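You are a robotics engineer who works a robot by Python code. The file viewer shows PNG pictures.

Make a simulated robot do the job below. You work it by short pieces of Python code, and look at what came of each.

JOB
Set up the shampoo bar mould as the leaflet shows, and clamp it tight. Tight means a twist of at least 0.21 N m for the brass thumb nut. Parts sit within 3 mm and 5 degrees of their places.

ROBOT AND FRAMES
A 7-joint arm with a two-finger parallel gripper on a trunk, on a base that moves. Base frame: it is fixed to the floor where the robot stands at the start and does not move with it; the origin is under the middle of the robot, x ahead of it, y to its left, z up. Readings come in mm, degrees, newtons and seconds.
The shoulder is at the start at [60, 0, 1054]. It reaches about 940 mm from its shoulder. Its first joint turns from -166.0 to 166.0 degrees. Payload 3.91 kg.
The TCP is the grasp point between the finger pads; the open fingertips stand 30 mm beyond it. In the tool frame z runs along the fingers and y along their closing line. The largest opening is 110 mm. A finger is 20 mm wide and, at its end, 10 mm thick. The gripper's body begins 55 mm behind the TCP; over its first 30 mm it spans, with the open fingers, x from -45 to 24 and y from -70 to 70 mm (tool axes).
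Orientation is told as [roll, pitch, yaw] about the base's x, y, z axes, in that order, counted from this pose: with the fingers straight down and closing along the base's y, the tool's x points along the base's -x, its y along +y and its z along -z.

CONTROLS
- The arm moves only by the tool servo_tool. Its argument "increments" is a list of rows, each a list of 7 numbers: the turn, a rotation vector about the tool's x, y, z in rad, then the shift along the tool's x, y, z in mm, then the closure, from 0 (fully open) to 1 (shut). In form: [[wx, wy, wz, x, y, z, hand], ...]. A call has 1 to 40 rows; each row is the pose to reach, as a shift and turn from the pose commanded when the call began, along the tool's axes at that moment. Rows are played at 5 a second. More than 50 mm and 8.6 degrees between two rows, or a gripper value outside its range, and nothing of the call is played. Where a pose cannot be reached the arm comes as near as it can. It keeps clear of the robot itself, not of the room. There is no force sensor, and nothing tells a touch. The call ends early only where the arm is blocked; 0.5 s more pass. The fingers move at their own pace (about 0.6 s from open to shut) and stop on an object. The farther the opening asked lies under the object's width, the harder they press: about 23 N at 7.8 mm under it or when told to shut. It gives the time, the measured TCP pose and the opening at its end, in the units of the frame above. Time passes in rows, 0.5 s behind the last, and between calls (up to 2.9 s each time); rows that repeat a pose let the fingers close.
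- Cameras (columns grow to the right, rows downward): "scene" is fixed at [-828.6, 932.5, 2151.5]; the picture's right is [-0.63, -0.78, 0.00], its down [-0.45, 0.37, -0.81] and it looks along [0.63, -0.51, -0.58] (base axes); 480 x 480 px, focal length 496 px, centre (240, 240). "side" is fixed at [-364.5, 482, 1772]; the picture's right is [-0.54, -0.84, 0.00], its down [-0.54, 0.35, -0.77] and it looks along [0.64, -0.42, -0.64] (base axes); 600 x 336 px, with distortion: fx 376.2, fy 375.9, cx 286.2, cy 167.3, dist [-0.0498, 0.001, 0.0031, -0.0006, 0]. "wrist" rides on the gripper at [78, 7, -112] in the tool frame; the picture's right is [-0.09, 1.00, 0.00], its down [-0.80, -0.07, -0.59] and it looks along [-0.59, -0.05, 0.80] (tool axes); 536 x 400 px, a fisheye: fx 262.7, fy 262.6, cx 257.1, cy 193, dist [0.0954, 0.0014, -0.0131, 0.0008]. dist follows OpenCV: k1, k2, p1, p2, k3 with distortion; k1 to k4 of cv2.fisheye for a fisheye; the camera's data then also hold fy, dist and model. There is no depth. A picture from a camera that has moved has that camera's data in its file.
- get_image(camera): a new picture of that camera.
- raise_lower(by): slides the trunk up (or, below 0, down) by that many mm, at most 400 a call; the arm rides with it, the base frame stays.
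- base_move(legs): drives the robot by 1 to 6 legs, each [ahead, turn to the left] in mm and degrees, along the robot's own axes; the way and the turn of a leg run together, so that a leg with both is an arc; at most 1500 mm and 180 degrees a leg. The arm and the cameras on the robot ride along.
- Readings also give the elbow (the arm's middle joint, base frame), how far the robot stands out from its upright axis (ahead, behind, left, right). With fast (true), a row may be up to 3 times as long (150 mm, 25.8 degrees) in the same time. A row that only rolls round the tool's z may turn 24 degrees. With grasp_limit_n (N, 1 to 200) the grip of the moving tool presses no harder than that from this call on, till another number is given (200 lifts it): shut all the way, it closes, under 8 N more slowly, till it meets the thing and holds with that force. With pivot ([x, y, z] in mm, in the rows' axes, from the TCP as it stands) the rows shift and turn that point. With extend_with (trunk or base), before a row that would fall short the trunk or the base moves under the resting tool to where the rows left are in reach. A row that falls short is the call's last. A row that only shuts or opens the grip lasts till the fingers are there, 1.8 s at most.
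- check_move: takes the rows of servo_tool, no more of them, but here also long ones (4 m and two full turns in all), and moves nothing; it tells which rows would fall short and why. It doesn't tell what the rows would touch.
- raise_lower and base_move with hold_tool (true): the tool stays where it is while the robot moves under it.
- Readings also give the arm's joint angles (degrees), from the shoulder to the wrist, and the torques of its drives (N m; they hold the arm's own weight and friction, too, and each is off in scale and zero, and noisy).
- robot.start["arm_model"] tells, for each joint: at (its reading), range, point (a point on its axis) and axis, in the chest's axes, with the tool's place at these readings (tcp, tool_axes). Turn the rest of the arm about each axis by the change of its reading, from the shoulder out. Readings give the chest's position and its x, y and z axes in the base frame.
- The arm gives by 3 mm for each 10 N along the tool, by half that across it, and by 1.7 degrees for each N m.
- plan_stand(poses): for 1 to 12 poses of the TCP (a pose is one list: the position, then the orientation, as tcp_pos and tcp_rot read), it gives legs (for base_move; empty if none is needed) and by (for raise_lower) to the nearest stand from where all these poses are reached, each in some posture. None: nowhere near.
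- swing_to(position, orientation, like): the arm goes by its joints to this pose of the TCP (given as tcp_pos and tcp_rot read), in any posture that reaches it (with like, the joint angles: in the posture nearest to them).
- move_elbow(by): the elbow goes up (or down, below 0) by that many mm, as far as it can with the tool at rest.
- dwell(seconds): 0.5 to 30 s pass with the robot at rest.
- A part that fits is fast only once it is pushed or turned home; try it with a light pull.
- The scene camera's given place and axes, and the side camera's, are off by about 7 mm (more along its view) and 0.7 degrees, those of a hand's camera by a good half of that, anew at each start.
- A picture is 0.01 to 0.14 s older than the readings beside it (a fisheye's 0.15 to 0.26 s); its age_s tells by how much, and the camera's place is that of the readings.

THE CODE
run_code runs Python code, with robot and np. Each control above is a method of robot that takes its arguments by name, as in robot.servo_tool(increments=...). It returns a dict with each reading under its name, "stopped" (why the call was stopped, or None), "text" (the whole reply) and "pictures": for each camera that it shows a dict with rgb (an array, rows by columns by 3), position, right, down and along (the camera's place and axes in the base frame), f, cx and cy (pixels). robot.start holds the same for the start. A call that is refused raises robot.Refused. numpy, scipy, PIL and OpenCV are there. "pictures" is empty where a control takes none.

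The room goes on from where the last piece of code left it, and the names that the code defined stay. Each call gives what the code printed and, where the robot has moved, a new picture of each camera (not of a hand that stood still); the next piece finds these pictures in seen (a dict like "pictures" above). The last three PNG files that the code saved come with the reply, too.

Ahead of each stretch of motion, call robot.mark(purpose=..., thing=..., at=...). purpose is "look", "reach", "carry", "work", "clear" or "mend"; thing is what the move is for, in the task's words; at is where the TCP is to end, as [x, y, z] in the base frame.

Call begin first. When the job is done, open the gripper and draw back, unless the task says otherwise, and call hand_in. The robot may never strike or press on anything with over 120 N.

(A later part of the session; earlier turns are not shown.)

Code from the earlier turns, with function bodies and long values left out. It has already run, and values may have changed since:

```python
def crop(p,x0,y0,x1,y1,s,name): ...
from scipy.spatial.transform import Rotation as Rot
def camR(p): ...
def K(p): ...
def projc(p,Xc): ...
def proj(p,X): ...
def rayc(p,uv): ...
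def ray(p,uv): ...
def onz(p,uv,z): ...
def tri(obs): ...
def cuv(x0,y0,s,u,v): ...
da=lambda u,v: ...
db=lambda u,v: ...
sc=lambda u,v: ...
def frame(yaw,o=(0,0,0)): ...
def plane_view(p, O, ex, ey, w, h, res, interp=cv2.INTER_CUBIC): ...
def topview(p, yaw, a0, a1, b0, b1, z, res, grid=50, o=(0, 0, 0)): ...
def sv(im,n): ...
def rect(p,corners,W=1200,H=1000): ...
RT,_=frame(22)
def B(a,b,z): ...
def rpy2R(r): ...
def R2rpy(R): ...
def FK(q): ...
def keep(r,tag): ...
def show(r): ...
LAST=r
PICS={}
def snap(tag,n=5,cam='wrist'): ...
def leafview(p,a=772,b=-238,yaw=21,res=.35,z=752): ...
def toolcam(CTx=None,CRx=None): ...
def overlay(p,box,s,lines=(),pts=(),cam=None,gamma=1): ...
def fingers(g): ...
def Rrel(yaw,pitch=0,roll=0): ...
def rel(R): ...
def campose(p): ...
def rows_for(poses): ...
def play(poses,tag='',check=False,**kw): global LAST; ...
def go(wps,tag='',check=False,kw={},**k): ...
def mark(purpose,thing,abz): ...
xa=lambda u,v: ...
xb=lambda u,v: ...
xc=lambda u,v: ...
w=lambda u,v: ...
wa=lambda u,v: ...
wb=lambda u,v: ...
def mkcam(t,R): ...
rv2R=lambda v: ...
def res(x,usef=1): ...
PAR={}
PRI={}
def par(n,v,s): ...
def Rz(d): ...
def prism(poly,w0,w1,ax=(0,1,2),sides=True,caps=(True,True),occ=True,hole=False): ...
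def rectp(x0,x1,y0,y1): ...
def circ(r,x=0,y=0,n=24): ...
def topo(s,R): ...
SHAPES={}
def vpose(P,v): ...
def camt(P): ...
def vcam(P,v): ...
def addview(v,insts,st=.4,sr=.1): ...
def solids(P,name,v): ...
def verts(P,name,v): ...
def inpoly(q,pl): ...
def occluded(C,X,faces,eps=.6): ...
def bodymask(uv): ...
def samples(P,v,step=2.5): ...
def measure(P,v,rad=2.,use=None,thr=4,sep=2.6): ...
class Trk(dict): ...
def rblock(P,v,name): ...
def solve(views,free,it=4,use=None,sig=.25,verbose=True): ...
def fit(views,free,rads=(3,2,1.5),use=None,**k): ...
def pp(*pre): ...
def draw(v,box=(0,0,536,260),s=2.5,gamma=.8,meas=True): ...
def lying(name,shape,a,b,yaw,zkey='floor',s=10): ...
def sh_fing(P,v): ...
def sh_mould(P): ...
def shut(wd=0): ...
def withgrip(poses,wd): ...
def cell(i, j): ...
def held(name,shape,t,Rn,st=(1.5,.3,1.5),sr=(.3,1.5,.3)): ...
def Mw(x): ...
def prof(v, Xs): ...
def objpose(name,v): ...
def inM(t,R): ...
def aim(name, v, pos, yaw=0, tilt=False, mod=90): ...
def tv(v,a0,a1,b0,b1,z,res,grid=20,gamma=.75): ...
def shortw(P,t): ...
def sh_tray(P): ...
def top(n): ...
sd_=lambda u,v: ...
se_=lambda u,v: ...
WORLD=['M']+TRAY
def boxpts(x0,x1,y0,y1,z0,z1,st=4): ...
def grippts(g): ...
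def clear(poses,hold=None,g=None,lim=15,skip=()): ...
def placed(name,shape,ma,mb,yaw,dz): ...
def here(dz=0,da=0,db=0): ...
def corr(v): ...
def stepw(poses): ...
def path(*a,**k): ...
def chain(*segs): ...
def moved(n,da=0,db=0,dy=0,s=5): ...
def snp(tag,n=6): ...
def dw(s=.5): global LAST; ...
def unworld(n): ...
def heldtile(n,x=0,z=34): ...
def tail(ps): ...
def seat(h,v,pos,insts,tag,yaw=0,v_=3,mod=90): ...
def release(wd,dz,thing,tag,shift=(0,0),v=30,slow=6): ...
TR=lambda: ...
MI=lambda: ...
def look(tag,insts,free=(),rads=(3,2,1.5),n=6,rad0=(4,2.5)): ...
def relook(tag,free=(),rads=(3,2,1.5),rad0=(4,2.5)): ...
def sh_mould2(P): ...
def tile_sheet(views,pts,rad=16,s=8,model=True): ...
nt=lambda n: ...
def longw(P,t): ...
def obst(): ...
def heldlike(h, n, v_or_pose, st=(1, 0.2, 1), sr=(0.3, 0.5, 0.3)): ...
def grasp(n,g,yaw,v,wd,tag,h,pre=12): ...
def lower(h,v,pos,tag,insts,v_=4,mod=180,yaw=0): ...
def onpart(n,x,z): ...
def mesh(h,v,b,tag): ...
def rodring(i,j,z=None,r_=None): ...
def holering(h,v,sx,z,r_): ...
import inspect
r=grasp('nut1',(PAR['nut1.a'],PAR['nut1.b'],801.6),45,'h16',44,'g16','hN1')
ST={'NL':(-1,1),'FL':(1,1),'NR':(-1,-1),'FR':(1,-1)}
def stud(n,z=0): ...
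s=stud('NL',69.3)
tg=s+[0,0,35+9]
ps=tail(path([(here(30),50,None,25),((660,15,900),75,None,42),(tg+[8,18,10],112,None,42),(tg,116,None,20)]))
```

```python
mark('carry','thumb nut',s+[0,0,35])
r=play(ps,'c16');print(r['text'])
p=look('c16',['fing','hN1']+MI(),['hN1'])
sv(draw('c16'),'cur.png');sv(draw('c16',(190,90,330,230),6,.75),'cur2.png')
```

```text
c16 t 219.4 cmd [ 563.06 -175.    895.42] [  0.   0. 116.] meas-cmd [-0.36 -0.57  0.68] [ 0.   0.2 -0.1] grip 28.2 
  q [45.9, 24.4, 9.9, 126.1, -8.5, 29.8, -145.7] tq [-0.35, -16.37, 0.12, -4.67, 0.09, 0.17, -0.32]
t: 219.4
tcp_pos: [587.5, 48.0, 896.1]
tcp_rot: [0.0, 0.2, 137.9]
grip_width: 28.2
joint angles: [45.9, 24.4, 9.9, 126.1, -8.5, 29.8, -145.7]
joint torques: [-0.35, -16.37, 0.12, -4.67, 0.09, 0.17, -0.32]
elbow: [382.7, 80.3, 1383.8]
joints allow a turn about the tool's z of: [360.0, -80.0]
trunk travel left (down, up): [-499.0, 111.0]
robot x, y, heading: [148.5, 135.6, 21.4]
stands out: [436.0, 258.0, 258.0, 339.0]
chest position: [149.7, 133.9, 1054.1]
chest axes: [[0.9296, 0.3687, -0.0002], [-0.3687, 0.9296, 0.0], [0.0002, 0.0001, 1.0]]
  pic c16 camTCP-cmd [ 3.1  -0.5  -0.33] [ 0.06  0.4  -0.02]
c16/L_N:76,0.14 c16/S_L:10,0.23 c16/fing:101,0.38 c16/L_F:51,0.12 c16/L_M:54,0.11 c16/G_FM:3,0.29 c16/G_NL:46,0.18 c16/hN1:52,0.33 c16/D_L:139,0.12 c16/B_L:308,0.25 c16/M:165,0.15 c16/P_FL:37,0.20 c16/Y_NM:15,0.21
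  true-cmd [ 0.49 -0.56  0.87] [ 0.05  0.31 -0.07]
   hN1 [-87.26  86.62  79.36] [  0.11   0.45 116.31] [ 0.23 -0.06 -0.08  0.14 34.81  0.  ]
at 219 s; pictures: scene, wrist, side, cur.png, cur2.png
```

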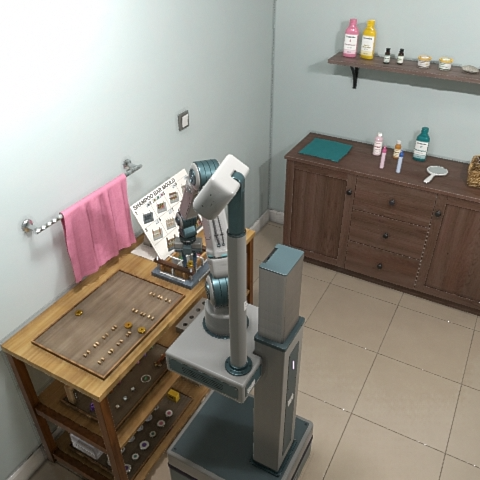

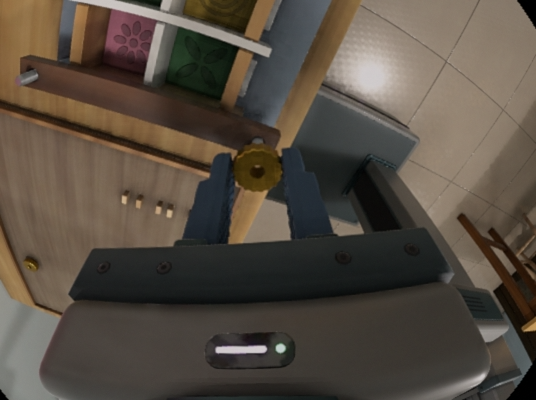

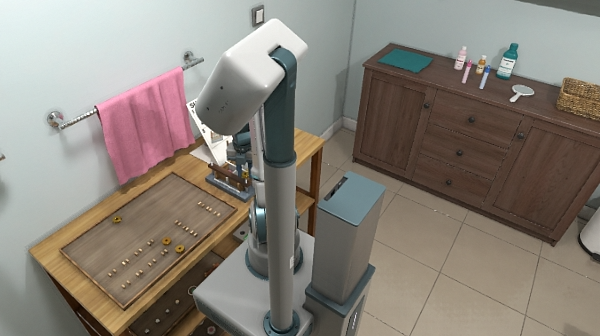

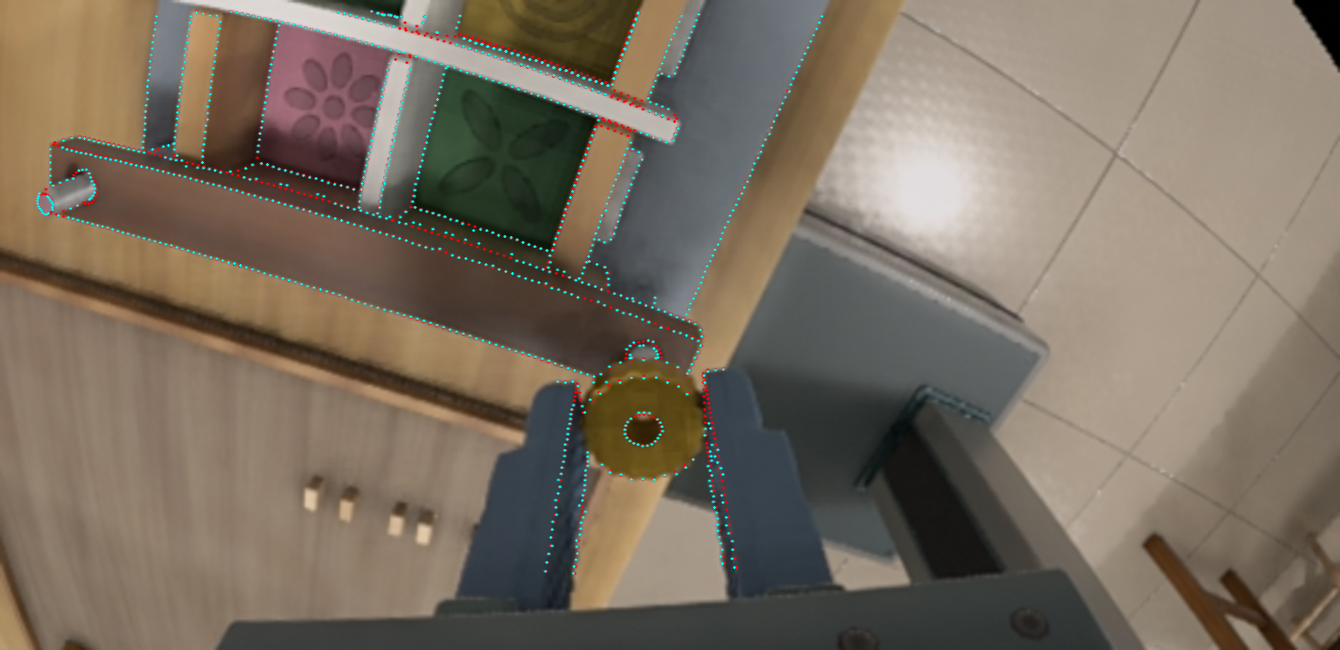

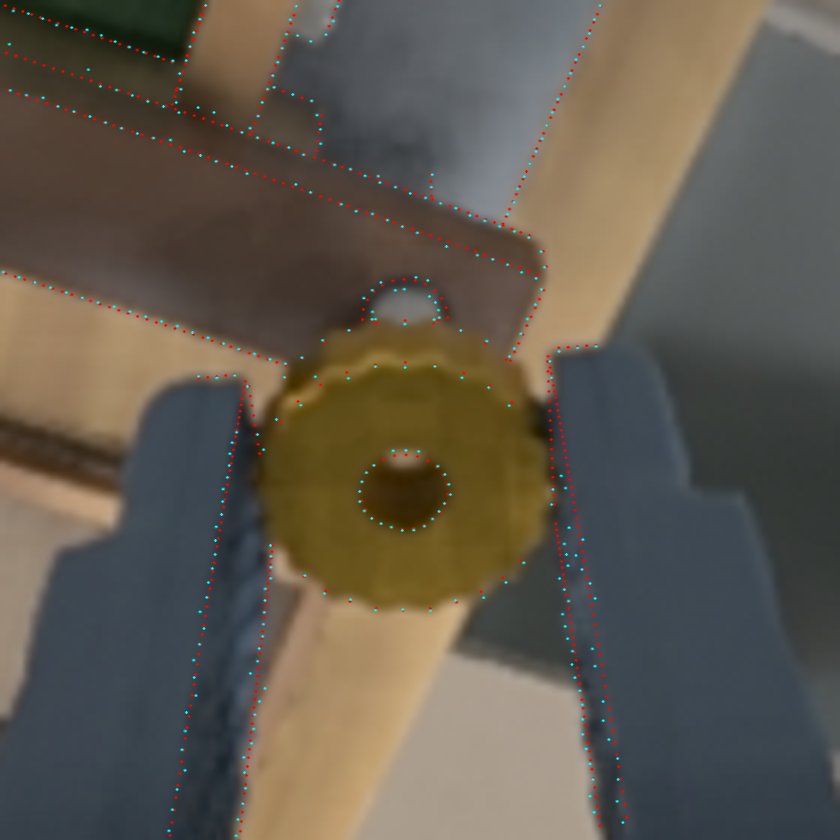

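```python
def aimn(h,v,n,z,dyaw=0):
    t,R=objpose(h,v);cp,cR=PICS[v]['cmd'];cp=cp@RT;cR=RT.T@cR;D=Rz(dyaw)
    return stud(n,z)+D@(cp-t),RT@D@cR
p2,R_=aimn('hN1','c16','NL',67.3,15)
p1=p2+[0,0,5]
r=play(tail(path([(p1,R_,None,6),(p2,R_,None,3)])),'s16');print(r['text'])
p=look('s16',['fing','hN1']+MI(),['hN1'])
sv(draw('s16',(190,90,330,230),6,.75,False),'cur2.png')
```

```text
s16 t 220.8 cmd [ 562.13 -174.3   883.36] [  0.   0. 131.] meas-cmd [-0.82 -0.71 -0.06] [ 0.1  0.1 -0.1] grip 28.2 
  q [48.9, 26.2, 13.4, 126.6, -12.7, 28.2, -157.0] tq [-0.61, -15.9, -0.29, -4.46, 0.0, -0.09, -0.17]
t: 220.8
tcp_pos: [586.0, 48.0, 883.3]
tcp_rot: [0.1, 0.1, 152.9]
grip_width: 28.2
joint angles: [48.9, 26.2, 13.4, 126.6, -12.7, 28.2, -157.0]
joint torques: [-0.61, -15.9, -0.29, -4.46, 0.0, -0.09, -0.17]
elbow: [387.5, 73.3, 1376.1]
joints allow a turn about the tool's z of: [360.0, -60.0]
trunk travel left (down, up): [-499.0, 111.0]
robot x, y, heading: [148.5, 135.6, 21.4]
stands out: [444.0, 258.0, 258.0, 330.0]
chest position: [149.6, 133.9, 1054.1]
chest axes: [[0.9295, 0.3688, -0.0002], [-0.3688, 0.9295, 0.0], [0.0001, 0.0001, 1.0]]
  pic s16 camTCP-cmd [ 1.89  0.41 -0.76] [ 0.1   0.31 -0.08]
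s16/L_N:102,0.16 s16/S_L:11,0.30 s16/fing:103,0.44 s16/L_F:10,0.07 s16/L_M:50,0.10 s16/G_NL:67,0.18 s16/hN1:54,0.17 s16/D_L:65,0.09 s16/B_L:281,0.22 s16/M:133,0.18 s16/P_FL:25,0.27
  true-cmd [ 0.96 -1.55  1.44] [0.16 0.31 0.09]
   hN1 [-87.83  86.26  68.02] [  0.12   0.27 131.47] [ 0.23  0.05  0.09 -0.04 34.66  0.  ]
at 221 s; pictures: scene, wrist, side, cur2.png
```

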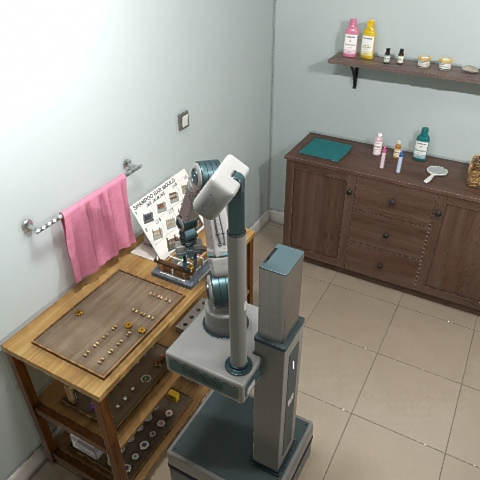

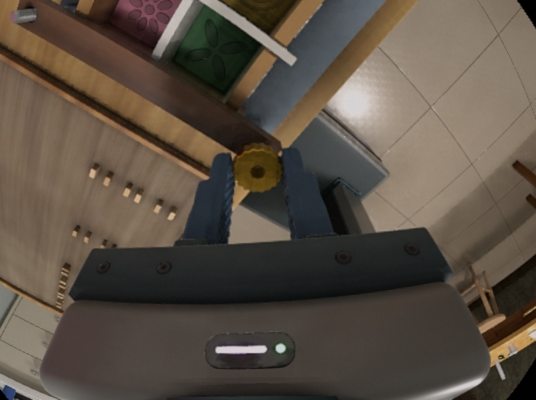

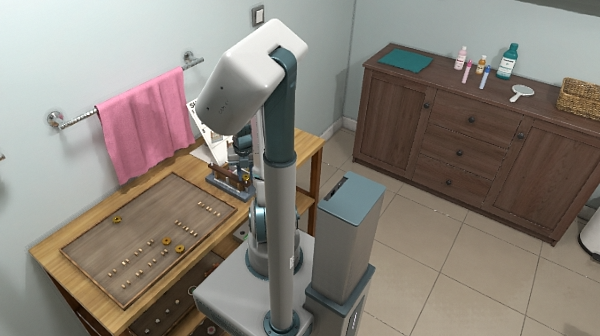

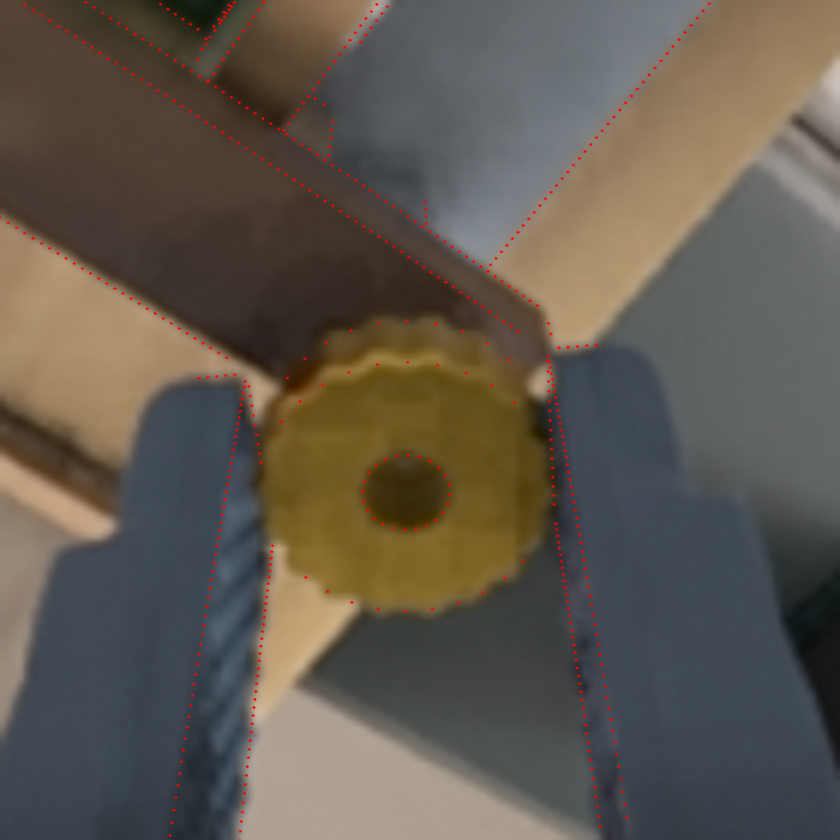

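```python
print(list(PICS.keys()))
sv(draw('s16',(0,0,536,260),2.5,.75),'cur.png')
for k in ['c16','s16']:
    print(k,[round(PAR['%s.%d'%(k,i)],2) for i in range(6)],[PRI['%s.%d'%(k,i)] for i in range(6)])
print([ (k,round(float(v),2)) for k,v in PAR.items() if k.startswith(('cal','w.','f.','hc'))])
print([k for k in PAR if not k.split('.')[0] in PICS and k.split('.')[0] not in WORLD][:200])
```

```text
['w1', 'w0', 'w2', 'g1', 'c1', 'c1b', 'c1c', 'r1', 'h2', 'h2b', 'g2a', 'g2b', 'g2', 'c2', 'c2b', 'c2c', 'r2', 'h3', 'c3', 'c3c', 'r3', 'h4', 'c4', 'c4c', 'r4', 'h5', 'g5', 'c5', 'c5b', 'c5c', 'r5', 'h6', 'g6', 'c6', 'c6b', 'c6c', 'r6', 'h7', 'c7', 'c7b', 'c7c', 'r7', 'h8', 'c8', 'c8c', 'r8', 'h9', 'c9', 'c9c', 'r9', 'h10', 'c10', 'c10b', 'c10c', 'r10', 'h11', 'c11', 'c11b', 'c11c', 'r11', 'h12', 'c12', 'c12b', 'c12c', 'r12', 'h13', 'c13', 'c13b', 'c13c', 'r13', 'h14', 'c14', 'c14b', 'c14c', 'r14', 'h15', 'c15', 'c15b', 'c15c', 'r15', 'h16', 'g16', 'c16', 's16']
c16 [np.float64(-2.61), np.float64(-0.07), np.float64(1.2), np.float64(0.08), np.float64(0.02), np.float64(-0.04)] [(-1.5479910498009986, 0.8), (0.24903871196688954, 0.8), (0.16680765773668327, 0.8), (0.1924015783321781, 0.15), (0.05909744870145149, 0.15), (0.011452807407667348, 0.15)]
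s16 [np.float64(-0.93), np.float64(-1.95), np.float64(2.19), np.float64(-0.05), np.float64(0.04), np.float64(0.17)] [(-0.9448916263253295, 0.8), (-0.20368349336237657, 0.8), (0.3783988679862773, 0.8), (0.14850413710182278, 0.15), (0.06308473497670751, 0.15), (0.04051401808700667, 0.15)]
[('f.x', 9.73), ('f.z', 29.98), ('f.g', 0.69), ('w.H', 40.12), ('w.L', 205.0), ('w.tw', 10.01), ('w.td', 5.91), ('w.si', 6.8), ('w.so', 11.08), ('w.po', 87.55), ('w.sd', 20.24), ('w.c', 1.49), ('w.cz', 1.47)]
['cx', 'cy', 'cz', 'crx', 'cry', 'crz', 'f.x', 'f.z', 'f.g', 'm.z', 'm.A', 'm.B', 'm.t', 'm.ps', 'm.pa', 'm.pb', 'm.ra', 'm.rb', 'm.rh', 'm.rr', 'm.fh', 'm.fw', 'm.fa', 'm.fl', 'm.fb', 'm.fL', 'floor', 't.s', 't.h', 'pink1.a', 'pink1.b', 'pink1.yaw', 'hp1.t0', 'hp1.r0', 'hp1.t1', 'hp1.r1', 'hp1.t2', 'hp1.r2', 'green1.a', 'green1.b', 'green1.yaw', 'green2.a', 'green2.b', 'green2.yaw', 'pink2.a', 'pink2.b', 'pink2.yaw', 'yel1.a', 'yel1.b', 'yel1.yaw', 'yel2.a', 'yel2.b', 'yel2.yaw', 'b.L', 'b.W', 'b.h', 'b.hs', 'b.hr', 'n.r', 'n.h', 'n.hr', 'w.H', 'w.L', 'w.tw', 'w.td', 'w.si', 'w.so', 'w.po', 'w.sd', 's.L', 's.po', 's.sd', 'bar1.a', 'bar1.b', 'bar1.yaw', 'bar2.a', 'bar2.b', 'bar2.yaw', 'nut1.a', 'nut1.b', 'nut1.yaw', 'LW1.a', 'LW1.b', 'LW1.yaw', 'LD1.a', 'LD1.b', 'LD1.yaw', 'LW2.a', 'LW2.b', 'LW2.yaw', 'SD1.a', 'SD1.b', 'SD1.yaw', 'SW1.a', 'SW1.b', 'SW1.yaw', 'SD2.a', 'SD2.b', 'SD2.yaw', 'SW2.a', 'SW2.b', 'SW2.yaw', "green1'.a", "green1'.b", "green1'.yaw", 'hg1.t0', 'hg1.r0', 'hg1.t1', 'hg1.r1', 'hg1.t2', 'hg1.r2', 'hp2.t0', 'hp2.r0', 'hp2.t1', 'hp2.r1', 'hp2.t2', 'hp2.r2', 'hy1.t0', 'hy1.r0', 'hy1.t1', 'hy1.r1', 'hy1.t2', 'hy1.r2', 'hg2.t0', 'hg2.r0', 'hg2.t1', 'hg2.r1', 'hg2.t2', 'hg2.r2', 'hy2.t0', 'hy2.r0', 'hy2.t1', 'hy2.r1', 'hy2.t2', 'hy2.r2', 'm.rt', 'n.z0', 'w.c', 'w.cz', 'hL1.t0',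 'hL1.r0', 'hL1.t1', 'hL1.r1', 'hL1.t2', 'hL1.r2', 'hL2.t0', 'hL2.r0', 'hL2.t1', 'hL2.r1', 'hL2.t2', 'hL2.r2', 'hLD.t0', 'hLD.r0', 'hLD.t1', 'hLD.r1', 'hLD.t2', 'hLD.r2', 'hS1.t0', 'hS1.r0', 'hS1.t1', 'hS1.r1', 'hS1.t2', 'hS1.r2', 'hS2.t0', 'hS2.r0', 'hS2.t1', 'hS2.r1', 'hS2.t2', 'hS2.r2', 'hD1.t0', 'hD1.r0', 'hD1.t1', 'hD1.r1', 'hD1.t2', 'hD1.r2', 'hD2.t0', 'hD2.r0', 'hD2.t1', 'hD2.r1', 'hD2.t2', 'hD2.r2', 'hB1.t0', 'hB1.r0', 'hB1.t1', 'hB1.r1', 'hB1.t2', 'hB1.r2', 'hB2.t0', 'hB2.r0', 'hB2.t1', 'hB2.r1', 'hB2.t2', 'hB2.r2', 'hN1.t0', 'hN1.r0', 'hN1.t1', 'hN1.r1', 'hN1.t2', 'hN1.r2']
at 221 s; pictures: cur.png
```

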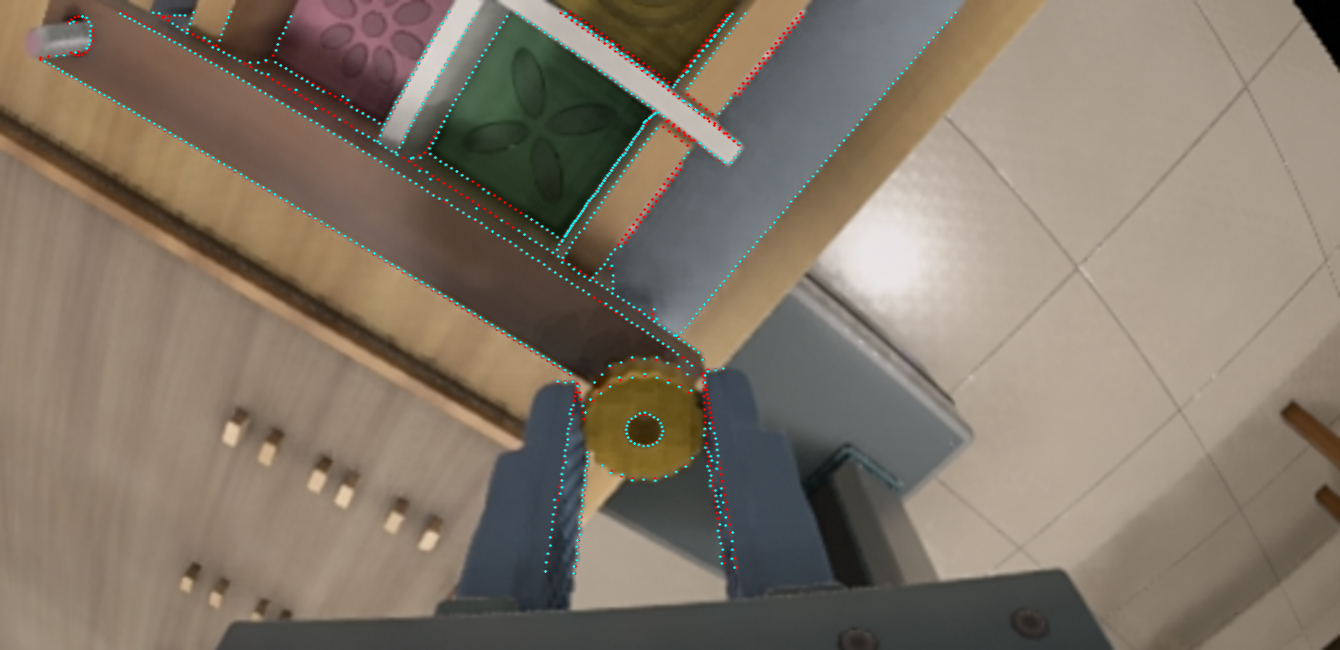

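```python
def setpose(v,d,dr):
    p=PICS[v];cp,cR=p['cmd']
    x=cp@RT+d-p['vt'];rr=Rot.from_matrix(Rot.from_rotvec(np.radians(dr)).as_matrix()@RT.T@cR@p['vR'].T).as_rotvec(degrees=True)
    for i in range(3): PAR['%s.%d'%(v,i)]=x[i];PAR['%s.%d'%(v,3+i)]=rr[i]
for d in ([0.5,-.5,.8],[0,0,0],[-.5,-.5,0],[1,0,2]):
    setpose('s16',np.array(d),[0.1,.2,0]);relook('s16',['hN1'],rads=(2,1.5,1.5),rad0=(2.5,2))
sv(draw('s16',(100,0,400,170),4.5,.75),'cur.png')
print(PICS['s16'].keys(),PICS['s16'].get('age_s'))
```

```text
s16/L_N:102,0.16 s16/S_L:11,0.30 s16/fing:103,0.44 s16/L_F:10,0.07 s16/L_M:50,0.10 s16/G_NL:67,0.18 s16/hN1:54,0.17 s16/D_L:65,0.09 s16/B_L:280,0.22 s16/M:133,0.19 s16/P_FL:25,0.27
  true-cmd [ 0.96 -1.55  1.44] [0.16 0.31 0.09]
   hN1 [-87.79  86.23  68.09] [  0.13   0.22 131.47] [ 0.27  0.03  0.09 -0.09 34.59 -0.  ]
s16/L_N:102,0.16 s16/S_L:11,0.28 s16/fing:104,0.45 s16/L_F:10,0.06 s16/L_M:50,0.10 s16/G_NL:67,0.18 s16/hN1:54,0.17 s16/D_L:67,0.08 s16/B_L:280,0.22 s16/M:133,0.19 s16/P_FL:25,0.27
  true-cmd [ 0.96 -1.5   1.41] [0.17 0.33 0.09]
   hN1 [-87.82  86.29  67.99] [  0.13   0.29 131.47] [ 0.22  0.05  0.09 -0.04 34.66 -0.  ]
s16/L_N:102,0.16 s16/S_L:11,0.29 s16/fing:103,0.44 s16/L_F:10,0.06 s16/L_M:50,0.10 s16/G_NL:67,0.18 s16/hN1:54,0.17 s16/D_L:67,0.08 s16/B_L:281,0.22 s16/M:133,0.19 s16/P_FL:25,0.27
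  true-cmd [ 0.96 -1.5   1.41] [0.17 0.33 0.09]
   hN1 [-87.79  86.26  68.06] [  0.14   0.24 131.47] [ 0.27  0.03  0.09 -0.09 34.59 -0.  ]
s16/L_N:102,0.32 s16/S_L:11,0.78 s16/fing:103,0.44 s16/L_F:9,0.16 s16/L_M:48,0.15 s16/G_NL:75,0.24 s16/hN1:53,0.16 s16/D_L:52,0.39 s16/B_L:272,0.88 s16/M:132,0.26 s16/P_FL:27,1.00
  true-cmd [ 1.35 -0.38  1.  ] [-0.05  0.01 -0.31]
   hN1 [-87.43  87.6   67.65] [ -0.1   -0.03 131.07] [ 0.28  0.05  0.1  -0.04 34.59 -0.  ]
dict_keys(['position', 'right', 'down', 'along', 'f', 'cx', 'cy', 'fy', 'dist', 'model', 'age_s', 'rgb', 'rgbf', 'sd', 'tcp', 'R', 'grip', 'tag', 'pos0', 'camR0', 'ctcp', 'cR', 'cmd', 'vt', 'vR', 'insts', 'im', 'M']) 0.203
at 221 s; pictures: cur.png
```

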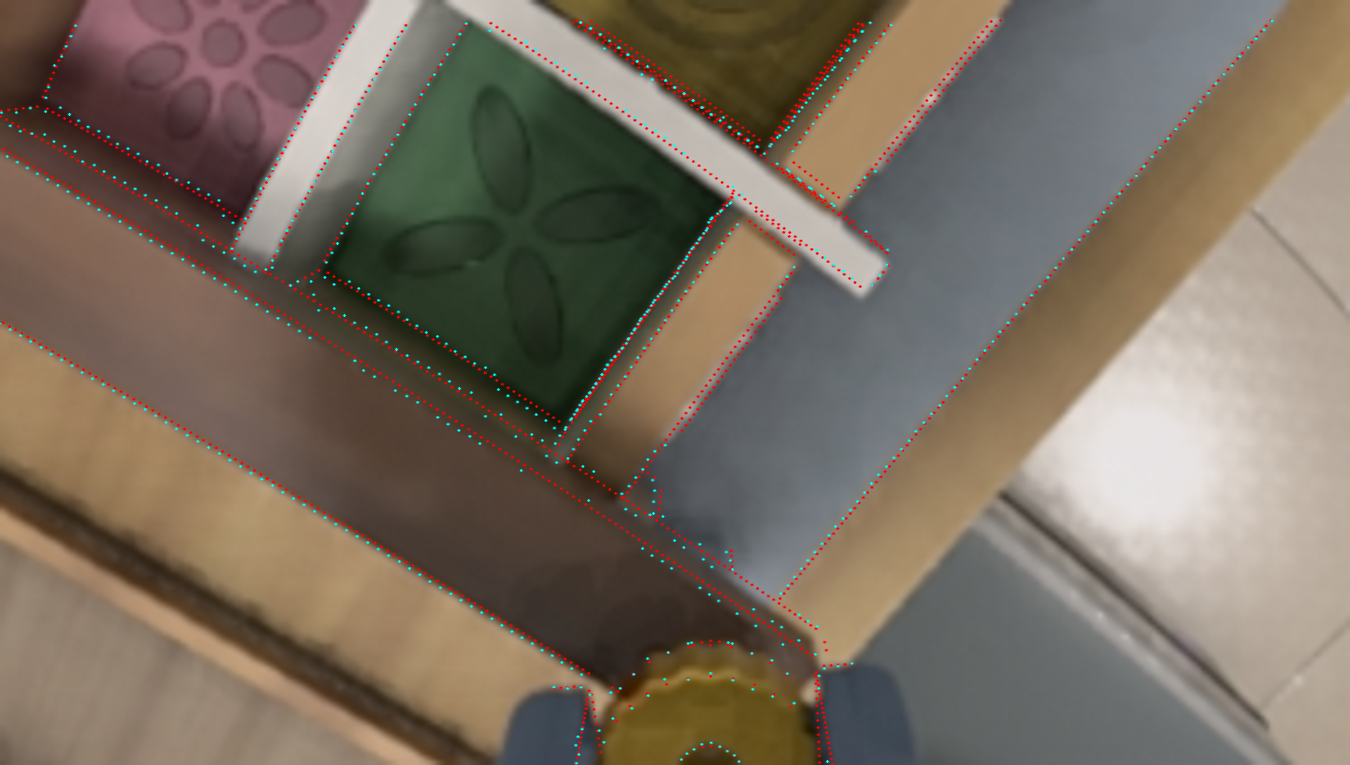

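```python
setpose('s16',np.array([.9,-1.5,1.4]),[0.1,.3,0]);relook('s16',['hN1'],rads=(2,1.5,1.5),rad0=(2.5,2))
r=play(path([(here(-1.8,-.2,.8),None,None,2)]),'s16b')
p=look('s16b',['fing','hN1']+MI(),['hN1'],rad0=(3,2.5))
sv(draw('s16b',(190,90,330,230),6,.75,False),'cur2.png')
```

```text
s16/L_N:102,0.16 s16/S_L:11,0.30 s16/fing:104,0.45 s16/L_F:10,0.07 s16/L_M:50,0.10 s16/G_NL:67,0.18 s16/hN1:54,0.17 s16/D_L:65,0.09 s16/B_L:281,0.22 s16/M:133,0.18 s16/P_FL:25,0.27
  true-cmd [ 0.96 -1.55  1.44] [0.16 0.31 0.09]
   hN1 [-87.83  86.26  68.01] [  0.12   0.27 131.47] [ 0.22  0.05  0.09 -0.04 34.66 -0.  ]
s16b t 221.4 cmd [ 561.93 -173.5   881.56] [  0.   0. 131.] meas-cmd [-1.33  0.72  0.94] [ 0.1  0.2 -0.1] grip 28.2 
  q [48.7, 26.3, 13.2, 126.8, -12.8, 27.8, -156.7] tq [-0.8, -15.54, -0.1, -4.34, -0.05, -0.01, -0.24]
  pic s16b camTCP-cmd [ 1.3   0.14 -0.37] [ 0.16  0.39 -0.07]
s16b/L_N:102,0.14 s16b/S_L:11,0.28 s16b/fing:100,0.41 s16b/L_F:10,0.15 s16b/L_M:50,0.08 s16b/G_NL:72,0.20 s16b/hN1:54,0.23 s16b/D_L:66,0.09 s16b/B_L:271,0.22 s16b/M:135,0.21 s16b/P_FL:24,0.29
  true-cmd [ 1.13 -2.14  1.66] [ 0.17  0.35 -0.03]
   hN1 [-87.91  86.57  66.15] [  0.15   0.35 131.35] [ 0.09  0.01  0.05 -0.   34.95  0.  ]
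at 221 s; pictures: scene, wrist, side, cur2.png
```

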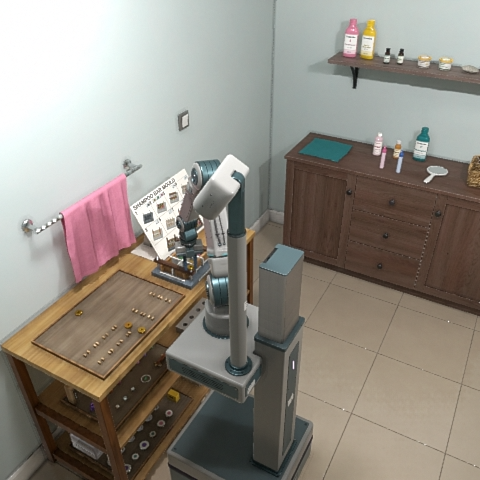

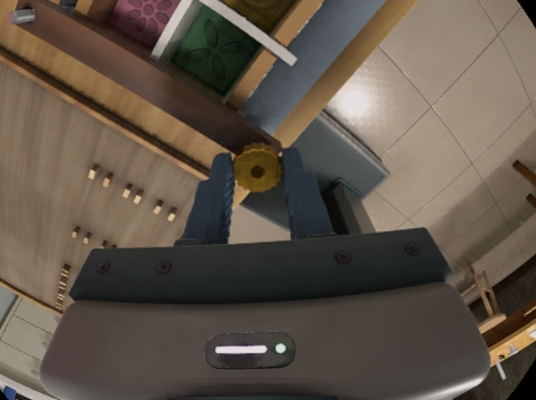

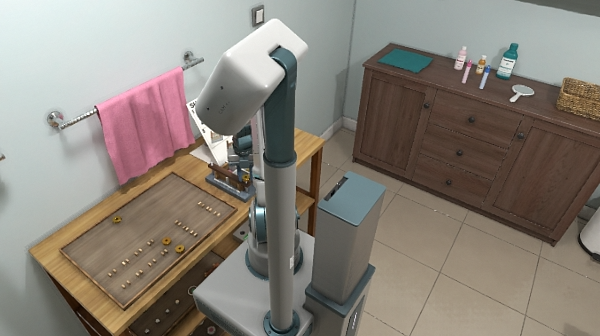

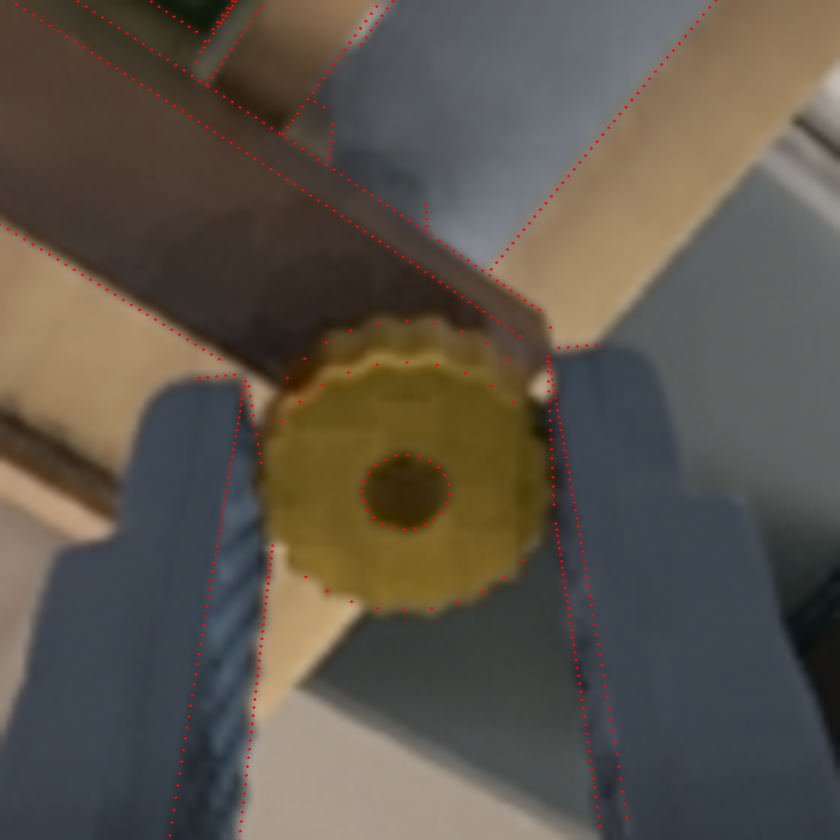

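```python
r=play(path([(here(-2.5),None,None,2.5)]),'s16c')
p=look('s16c',['fing','hN1']+MI(),['hN1'],rad0=(3,2.5))
sv(draw('s16c',(190,90,330,230),6,.75,False),'cur2.png')
p=PICS['c16'];sv(overlay(p,(5,55,65,105),14,cam=vcam(PAR,'c16'),gamma=.8),'cur.png')
```

```text
s16c t 222.1 cmd [ 561.93 -173.5   879.06] [  0.   0. 131.] meas-cmd [-1.23 -0.62 -0.26] [ 0.1  0.2 -0.1] grip 28.2 
  q [48.6, 26.7, 13.1, 126.8, -13.0, 27.4, -156.6] tq [-1.09, -15.69, 0.22, -4.01, -0.06, 0.02, -0.19]
  pic s16c camTCP-cmd [ 0.74 -0.16 -0.23] [ 0.1   0.29 -0.07]
s16c/L_N:109,0.17 s16c/S_L:10,0.34 s16c/fing:101,0.42 s16c/L_F:9,0.04 s16c/L_M:49,0.08 s16c/G_NL:72,0.26 s16c/hN1:54,0.25 s16c/D_L:64,0.08 s16c/B_L:280,0.23 s16c/M:131,0.19 s16c/P_FL:27,0.29
  true-cmd [ 0.57 -1.37  1.1 ] [ 0.16  0.23 -0.06]
   hN1 [-88.36  87.26  63.39] [  0.16   0.15 131.32] [ 0.29 -0.    0.03 -0.08 34.65  0.  ]
at 222 s; pictures: scene, wrist, side, cur2.png, cur.png
```

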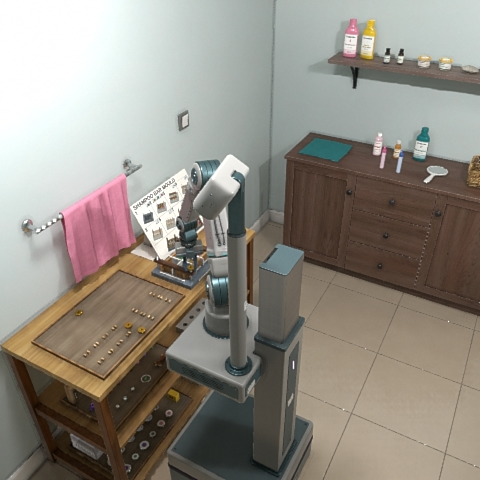

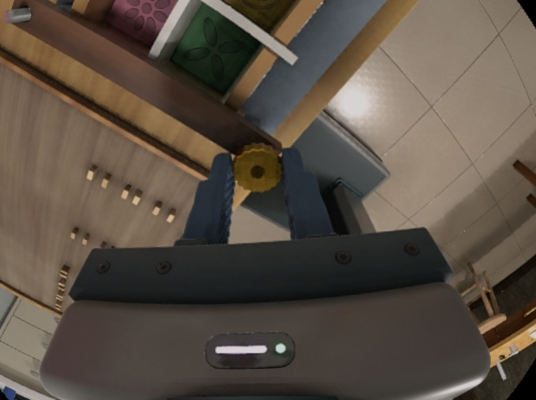

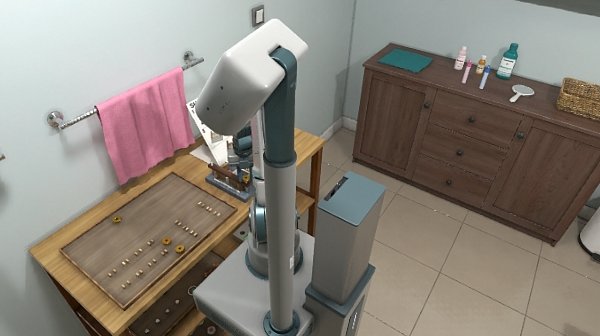

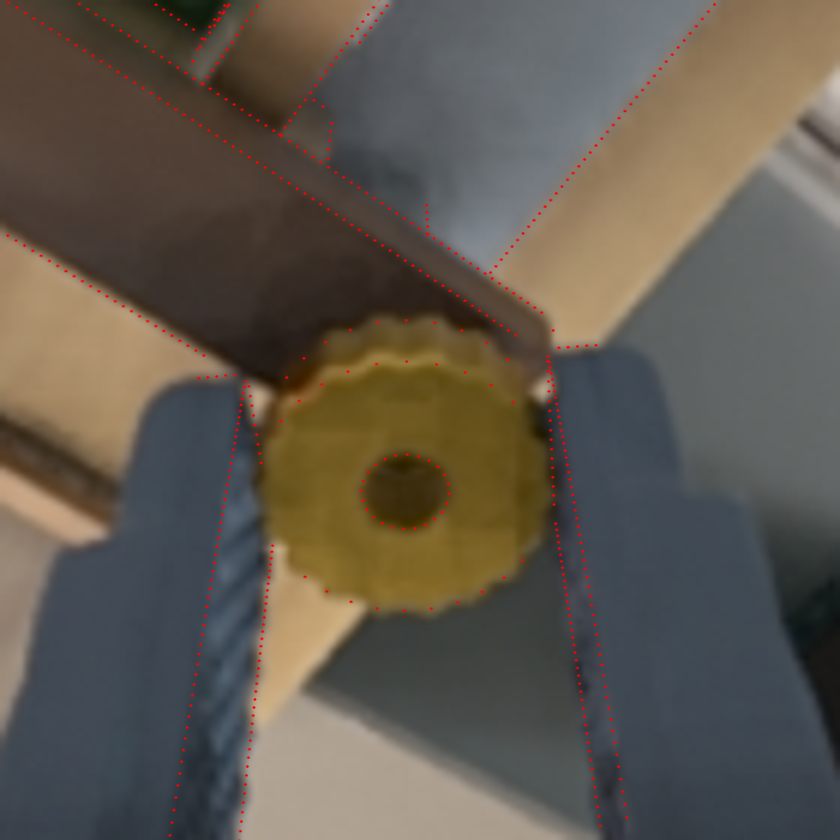

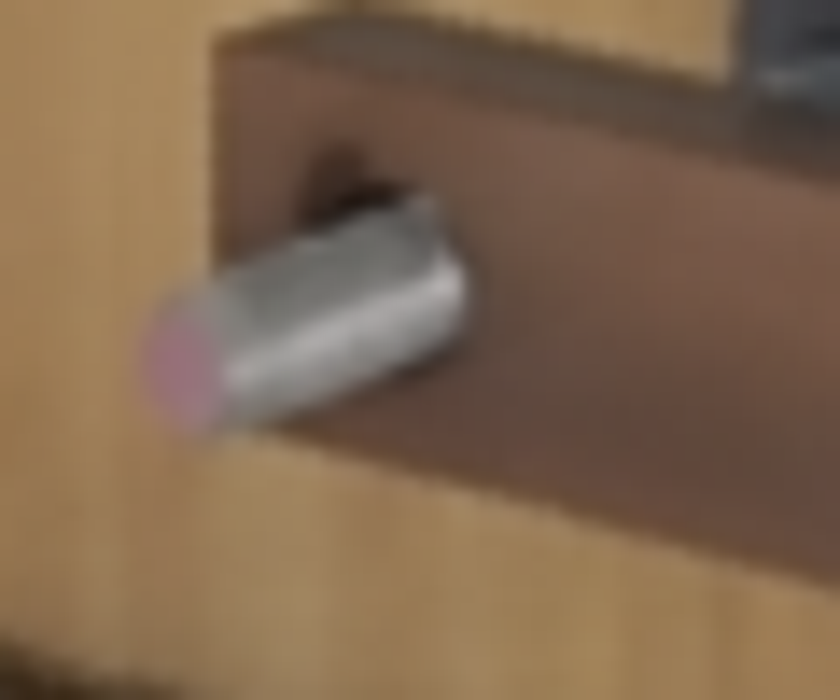

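```python
r=play(tail(path([(here(-5),None,None,3)])),'s16d')
p=look('s16d',['fing','hN1']+MI(),['hN1'],rad0=(3,2.5))
sv(draw('s16d',(190,90,330,230),6,.75,False),'cur2.png')
```

```text
s16d t 223.1 cmd [ 561.93 -173.5   874.06] [  0.   0. 131.] meas-cmd [-0.89  0.75  0.84] [ 0.1  0.2 -0.1] grip 28.5 
  q [48.3, 27.5, 12.7, 126.8, -13.4, 26.7, -156.2] tq [-0.58, -16.82, 0.4, -4.13, 0.1, 0.11, -0.31]
  pic s16d camTCP-cmd [ 0.8  -0.43 -0.23] [ 0.1   0.36 -0.11]
s16d/L_N:116,0.18 s16d/S_L:12,0.14 s16d/fing:102,0.39 s16d/L_F:10,0.08 s16d/L_M:51,0.09 s16d/G_NL:76,0.22 s16d/hN1:52,0.37 s16d/D_L:69,0.09 s16d/B_L:273,0.23 s16d/M:136,0.20 s16d/P_FL:24,0.40
  true-cmd [ 0.94 -1.27  0.8 ] [ 0.17  0.28 -0.04]
   hN1 [-87.98  87.36  58.03] [  0.19   0.23 131.34] [ 0.27 -0.03  0.02 -0.05 34.71 -0.  ]
at 223 s; pictures: scene, wrist, side, cur2.png
```

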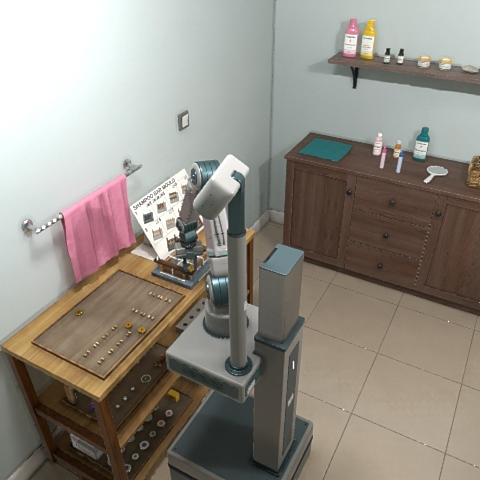

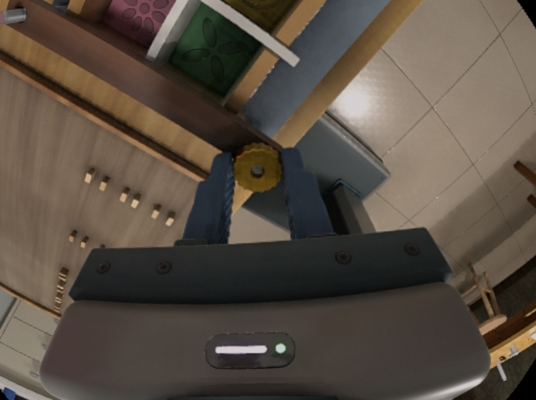

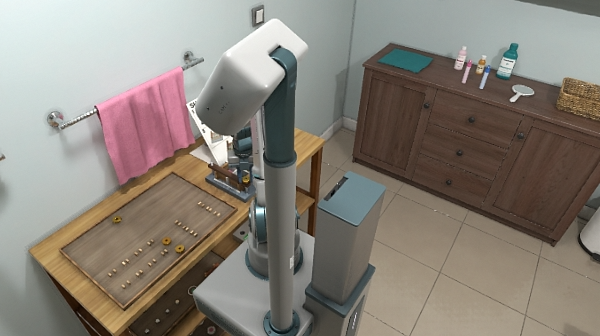

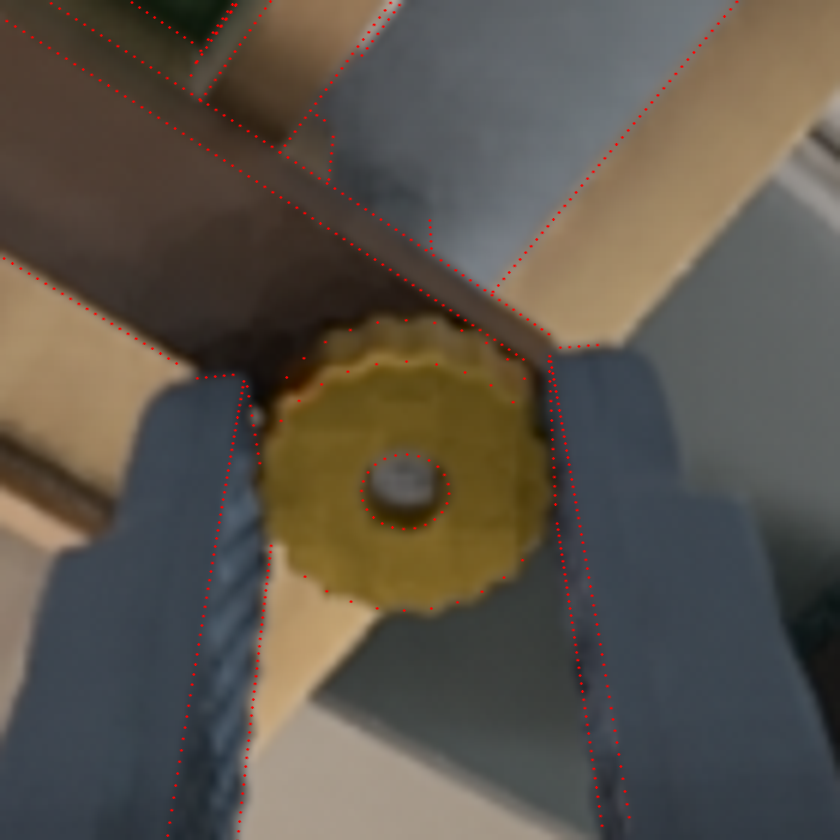

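```python
r=play(tail(path([(here(-4),None,None,3)])),'s16e')
p=look('s16e',['fing','hN1']+MI(),['hN1'],rad0=(3,2.5))
sv(draw('s16e',(190,90,330,230),6,.75,False),'cur2.png')
```

```text
s16e t 223.9 cmd [ 561.93 -173.5   870.06] [  0.   0. 131.] meas-cmd [-0.98  0.79  4.84] [ 0.1  0.2 -0.1] grip 28.3 
  q [48.3, 27.6, 12.7, 126.8, -13.5, 26.6, -156.2] tq [-0.32, -13.21, 0.24, -2.85, 0.02, -0.29, -0.27]
  pic s16e camTCP-cmd [ 0.73 -0.39  3.8 ] [ 0.08  0.41 -0.12]
s16e/L_N:120,0.13 s16e/S_L:13,0.20 s16e/fing:102,0.36 s16e/L_F:11,0.06 s16e/L_M:51,0.08 s16e/G_NL:75,0.29 s16e/hN1:50,0.36 s16e/D_L:68,0.11 s16e/B_L:277,0.26 s16e/M:136,0.20 s16e/P_FL:27,0.47
  true-cmd [ 1.19 -1.41  3.8 ] [ 0.17  0.36 -0.02]
   hN1 [-87.85  87.4   56.72] [  0.18   0.51 131.36] [ 0.02 -0.01 -0.01  0.16 35.02 -0.  ]
at 224 s; pictures: scene, wrist, side, cur2.png
```

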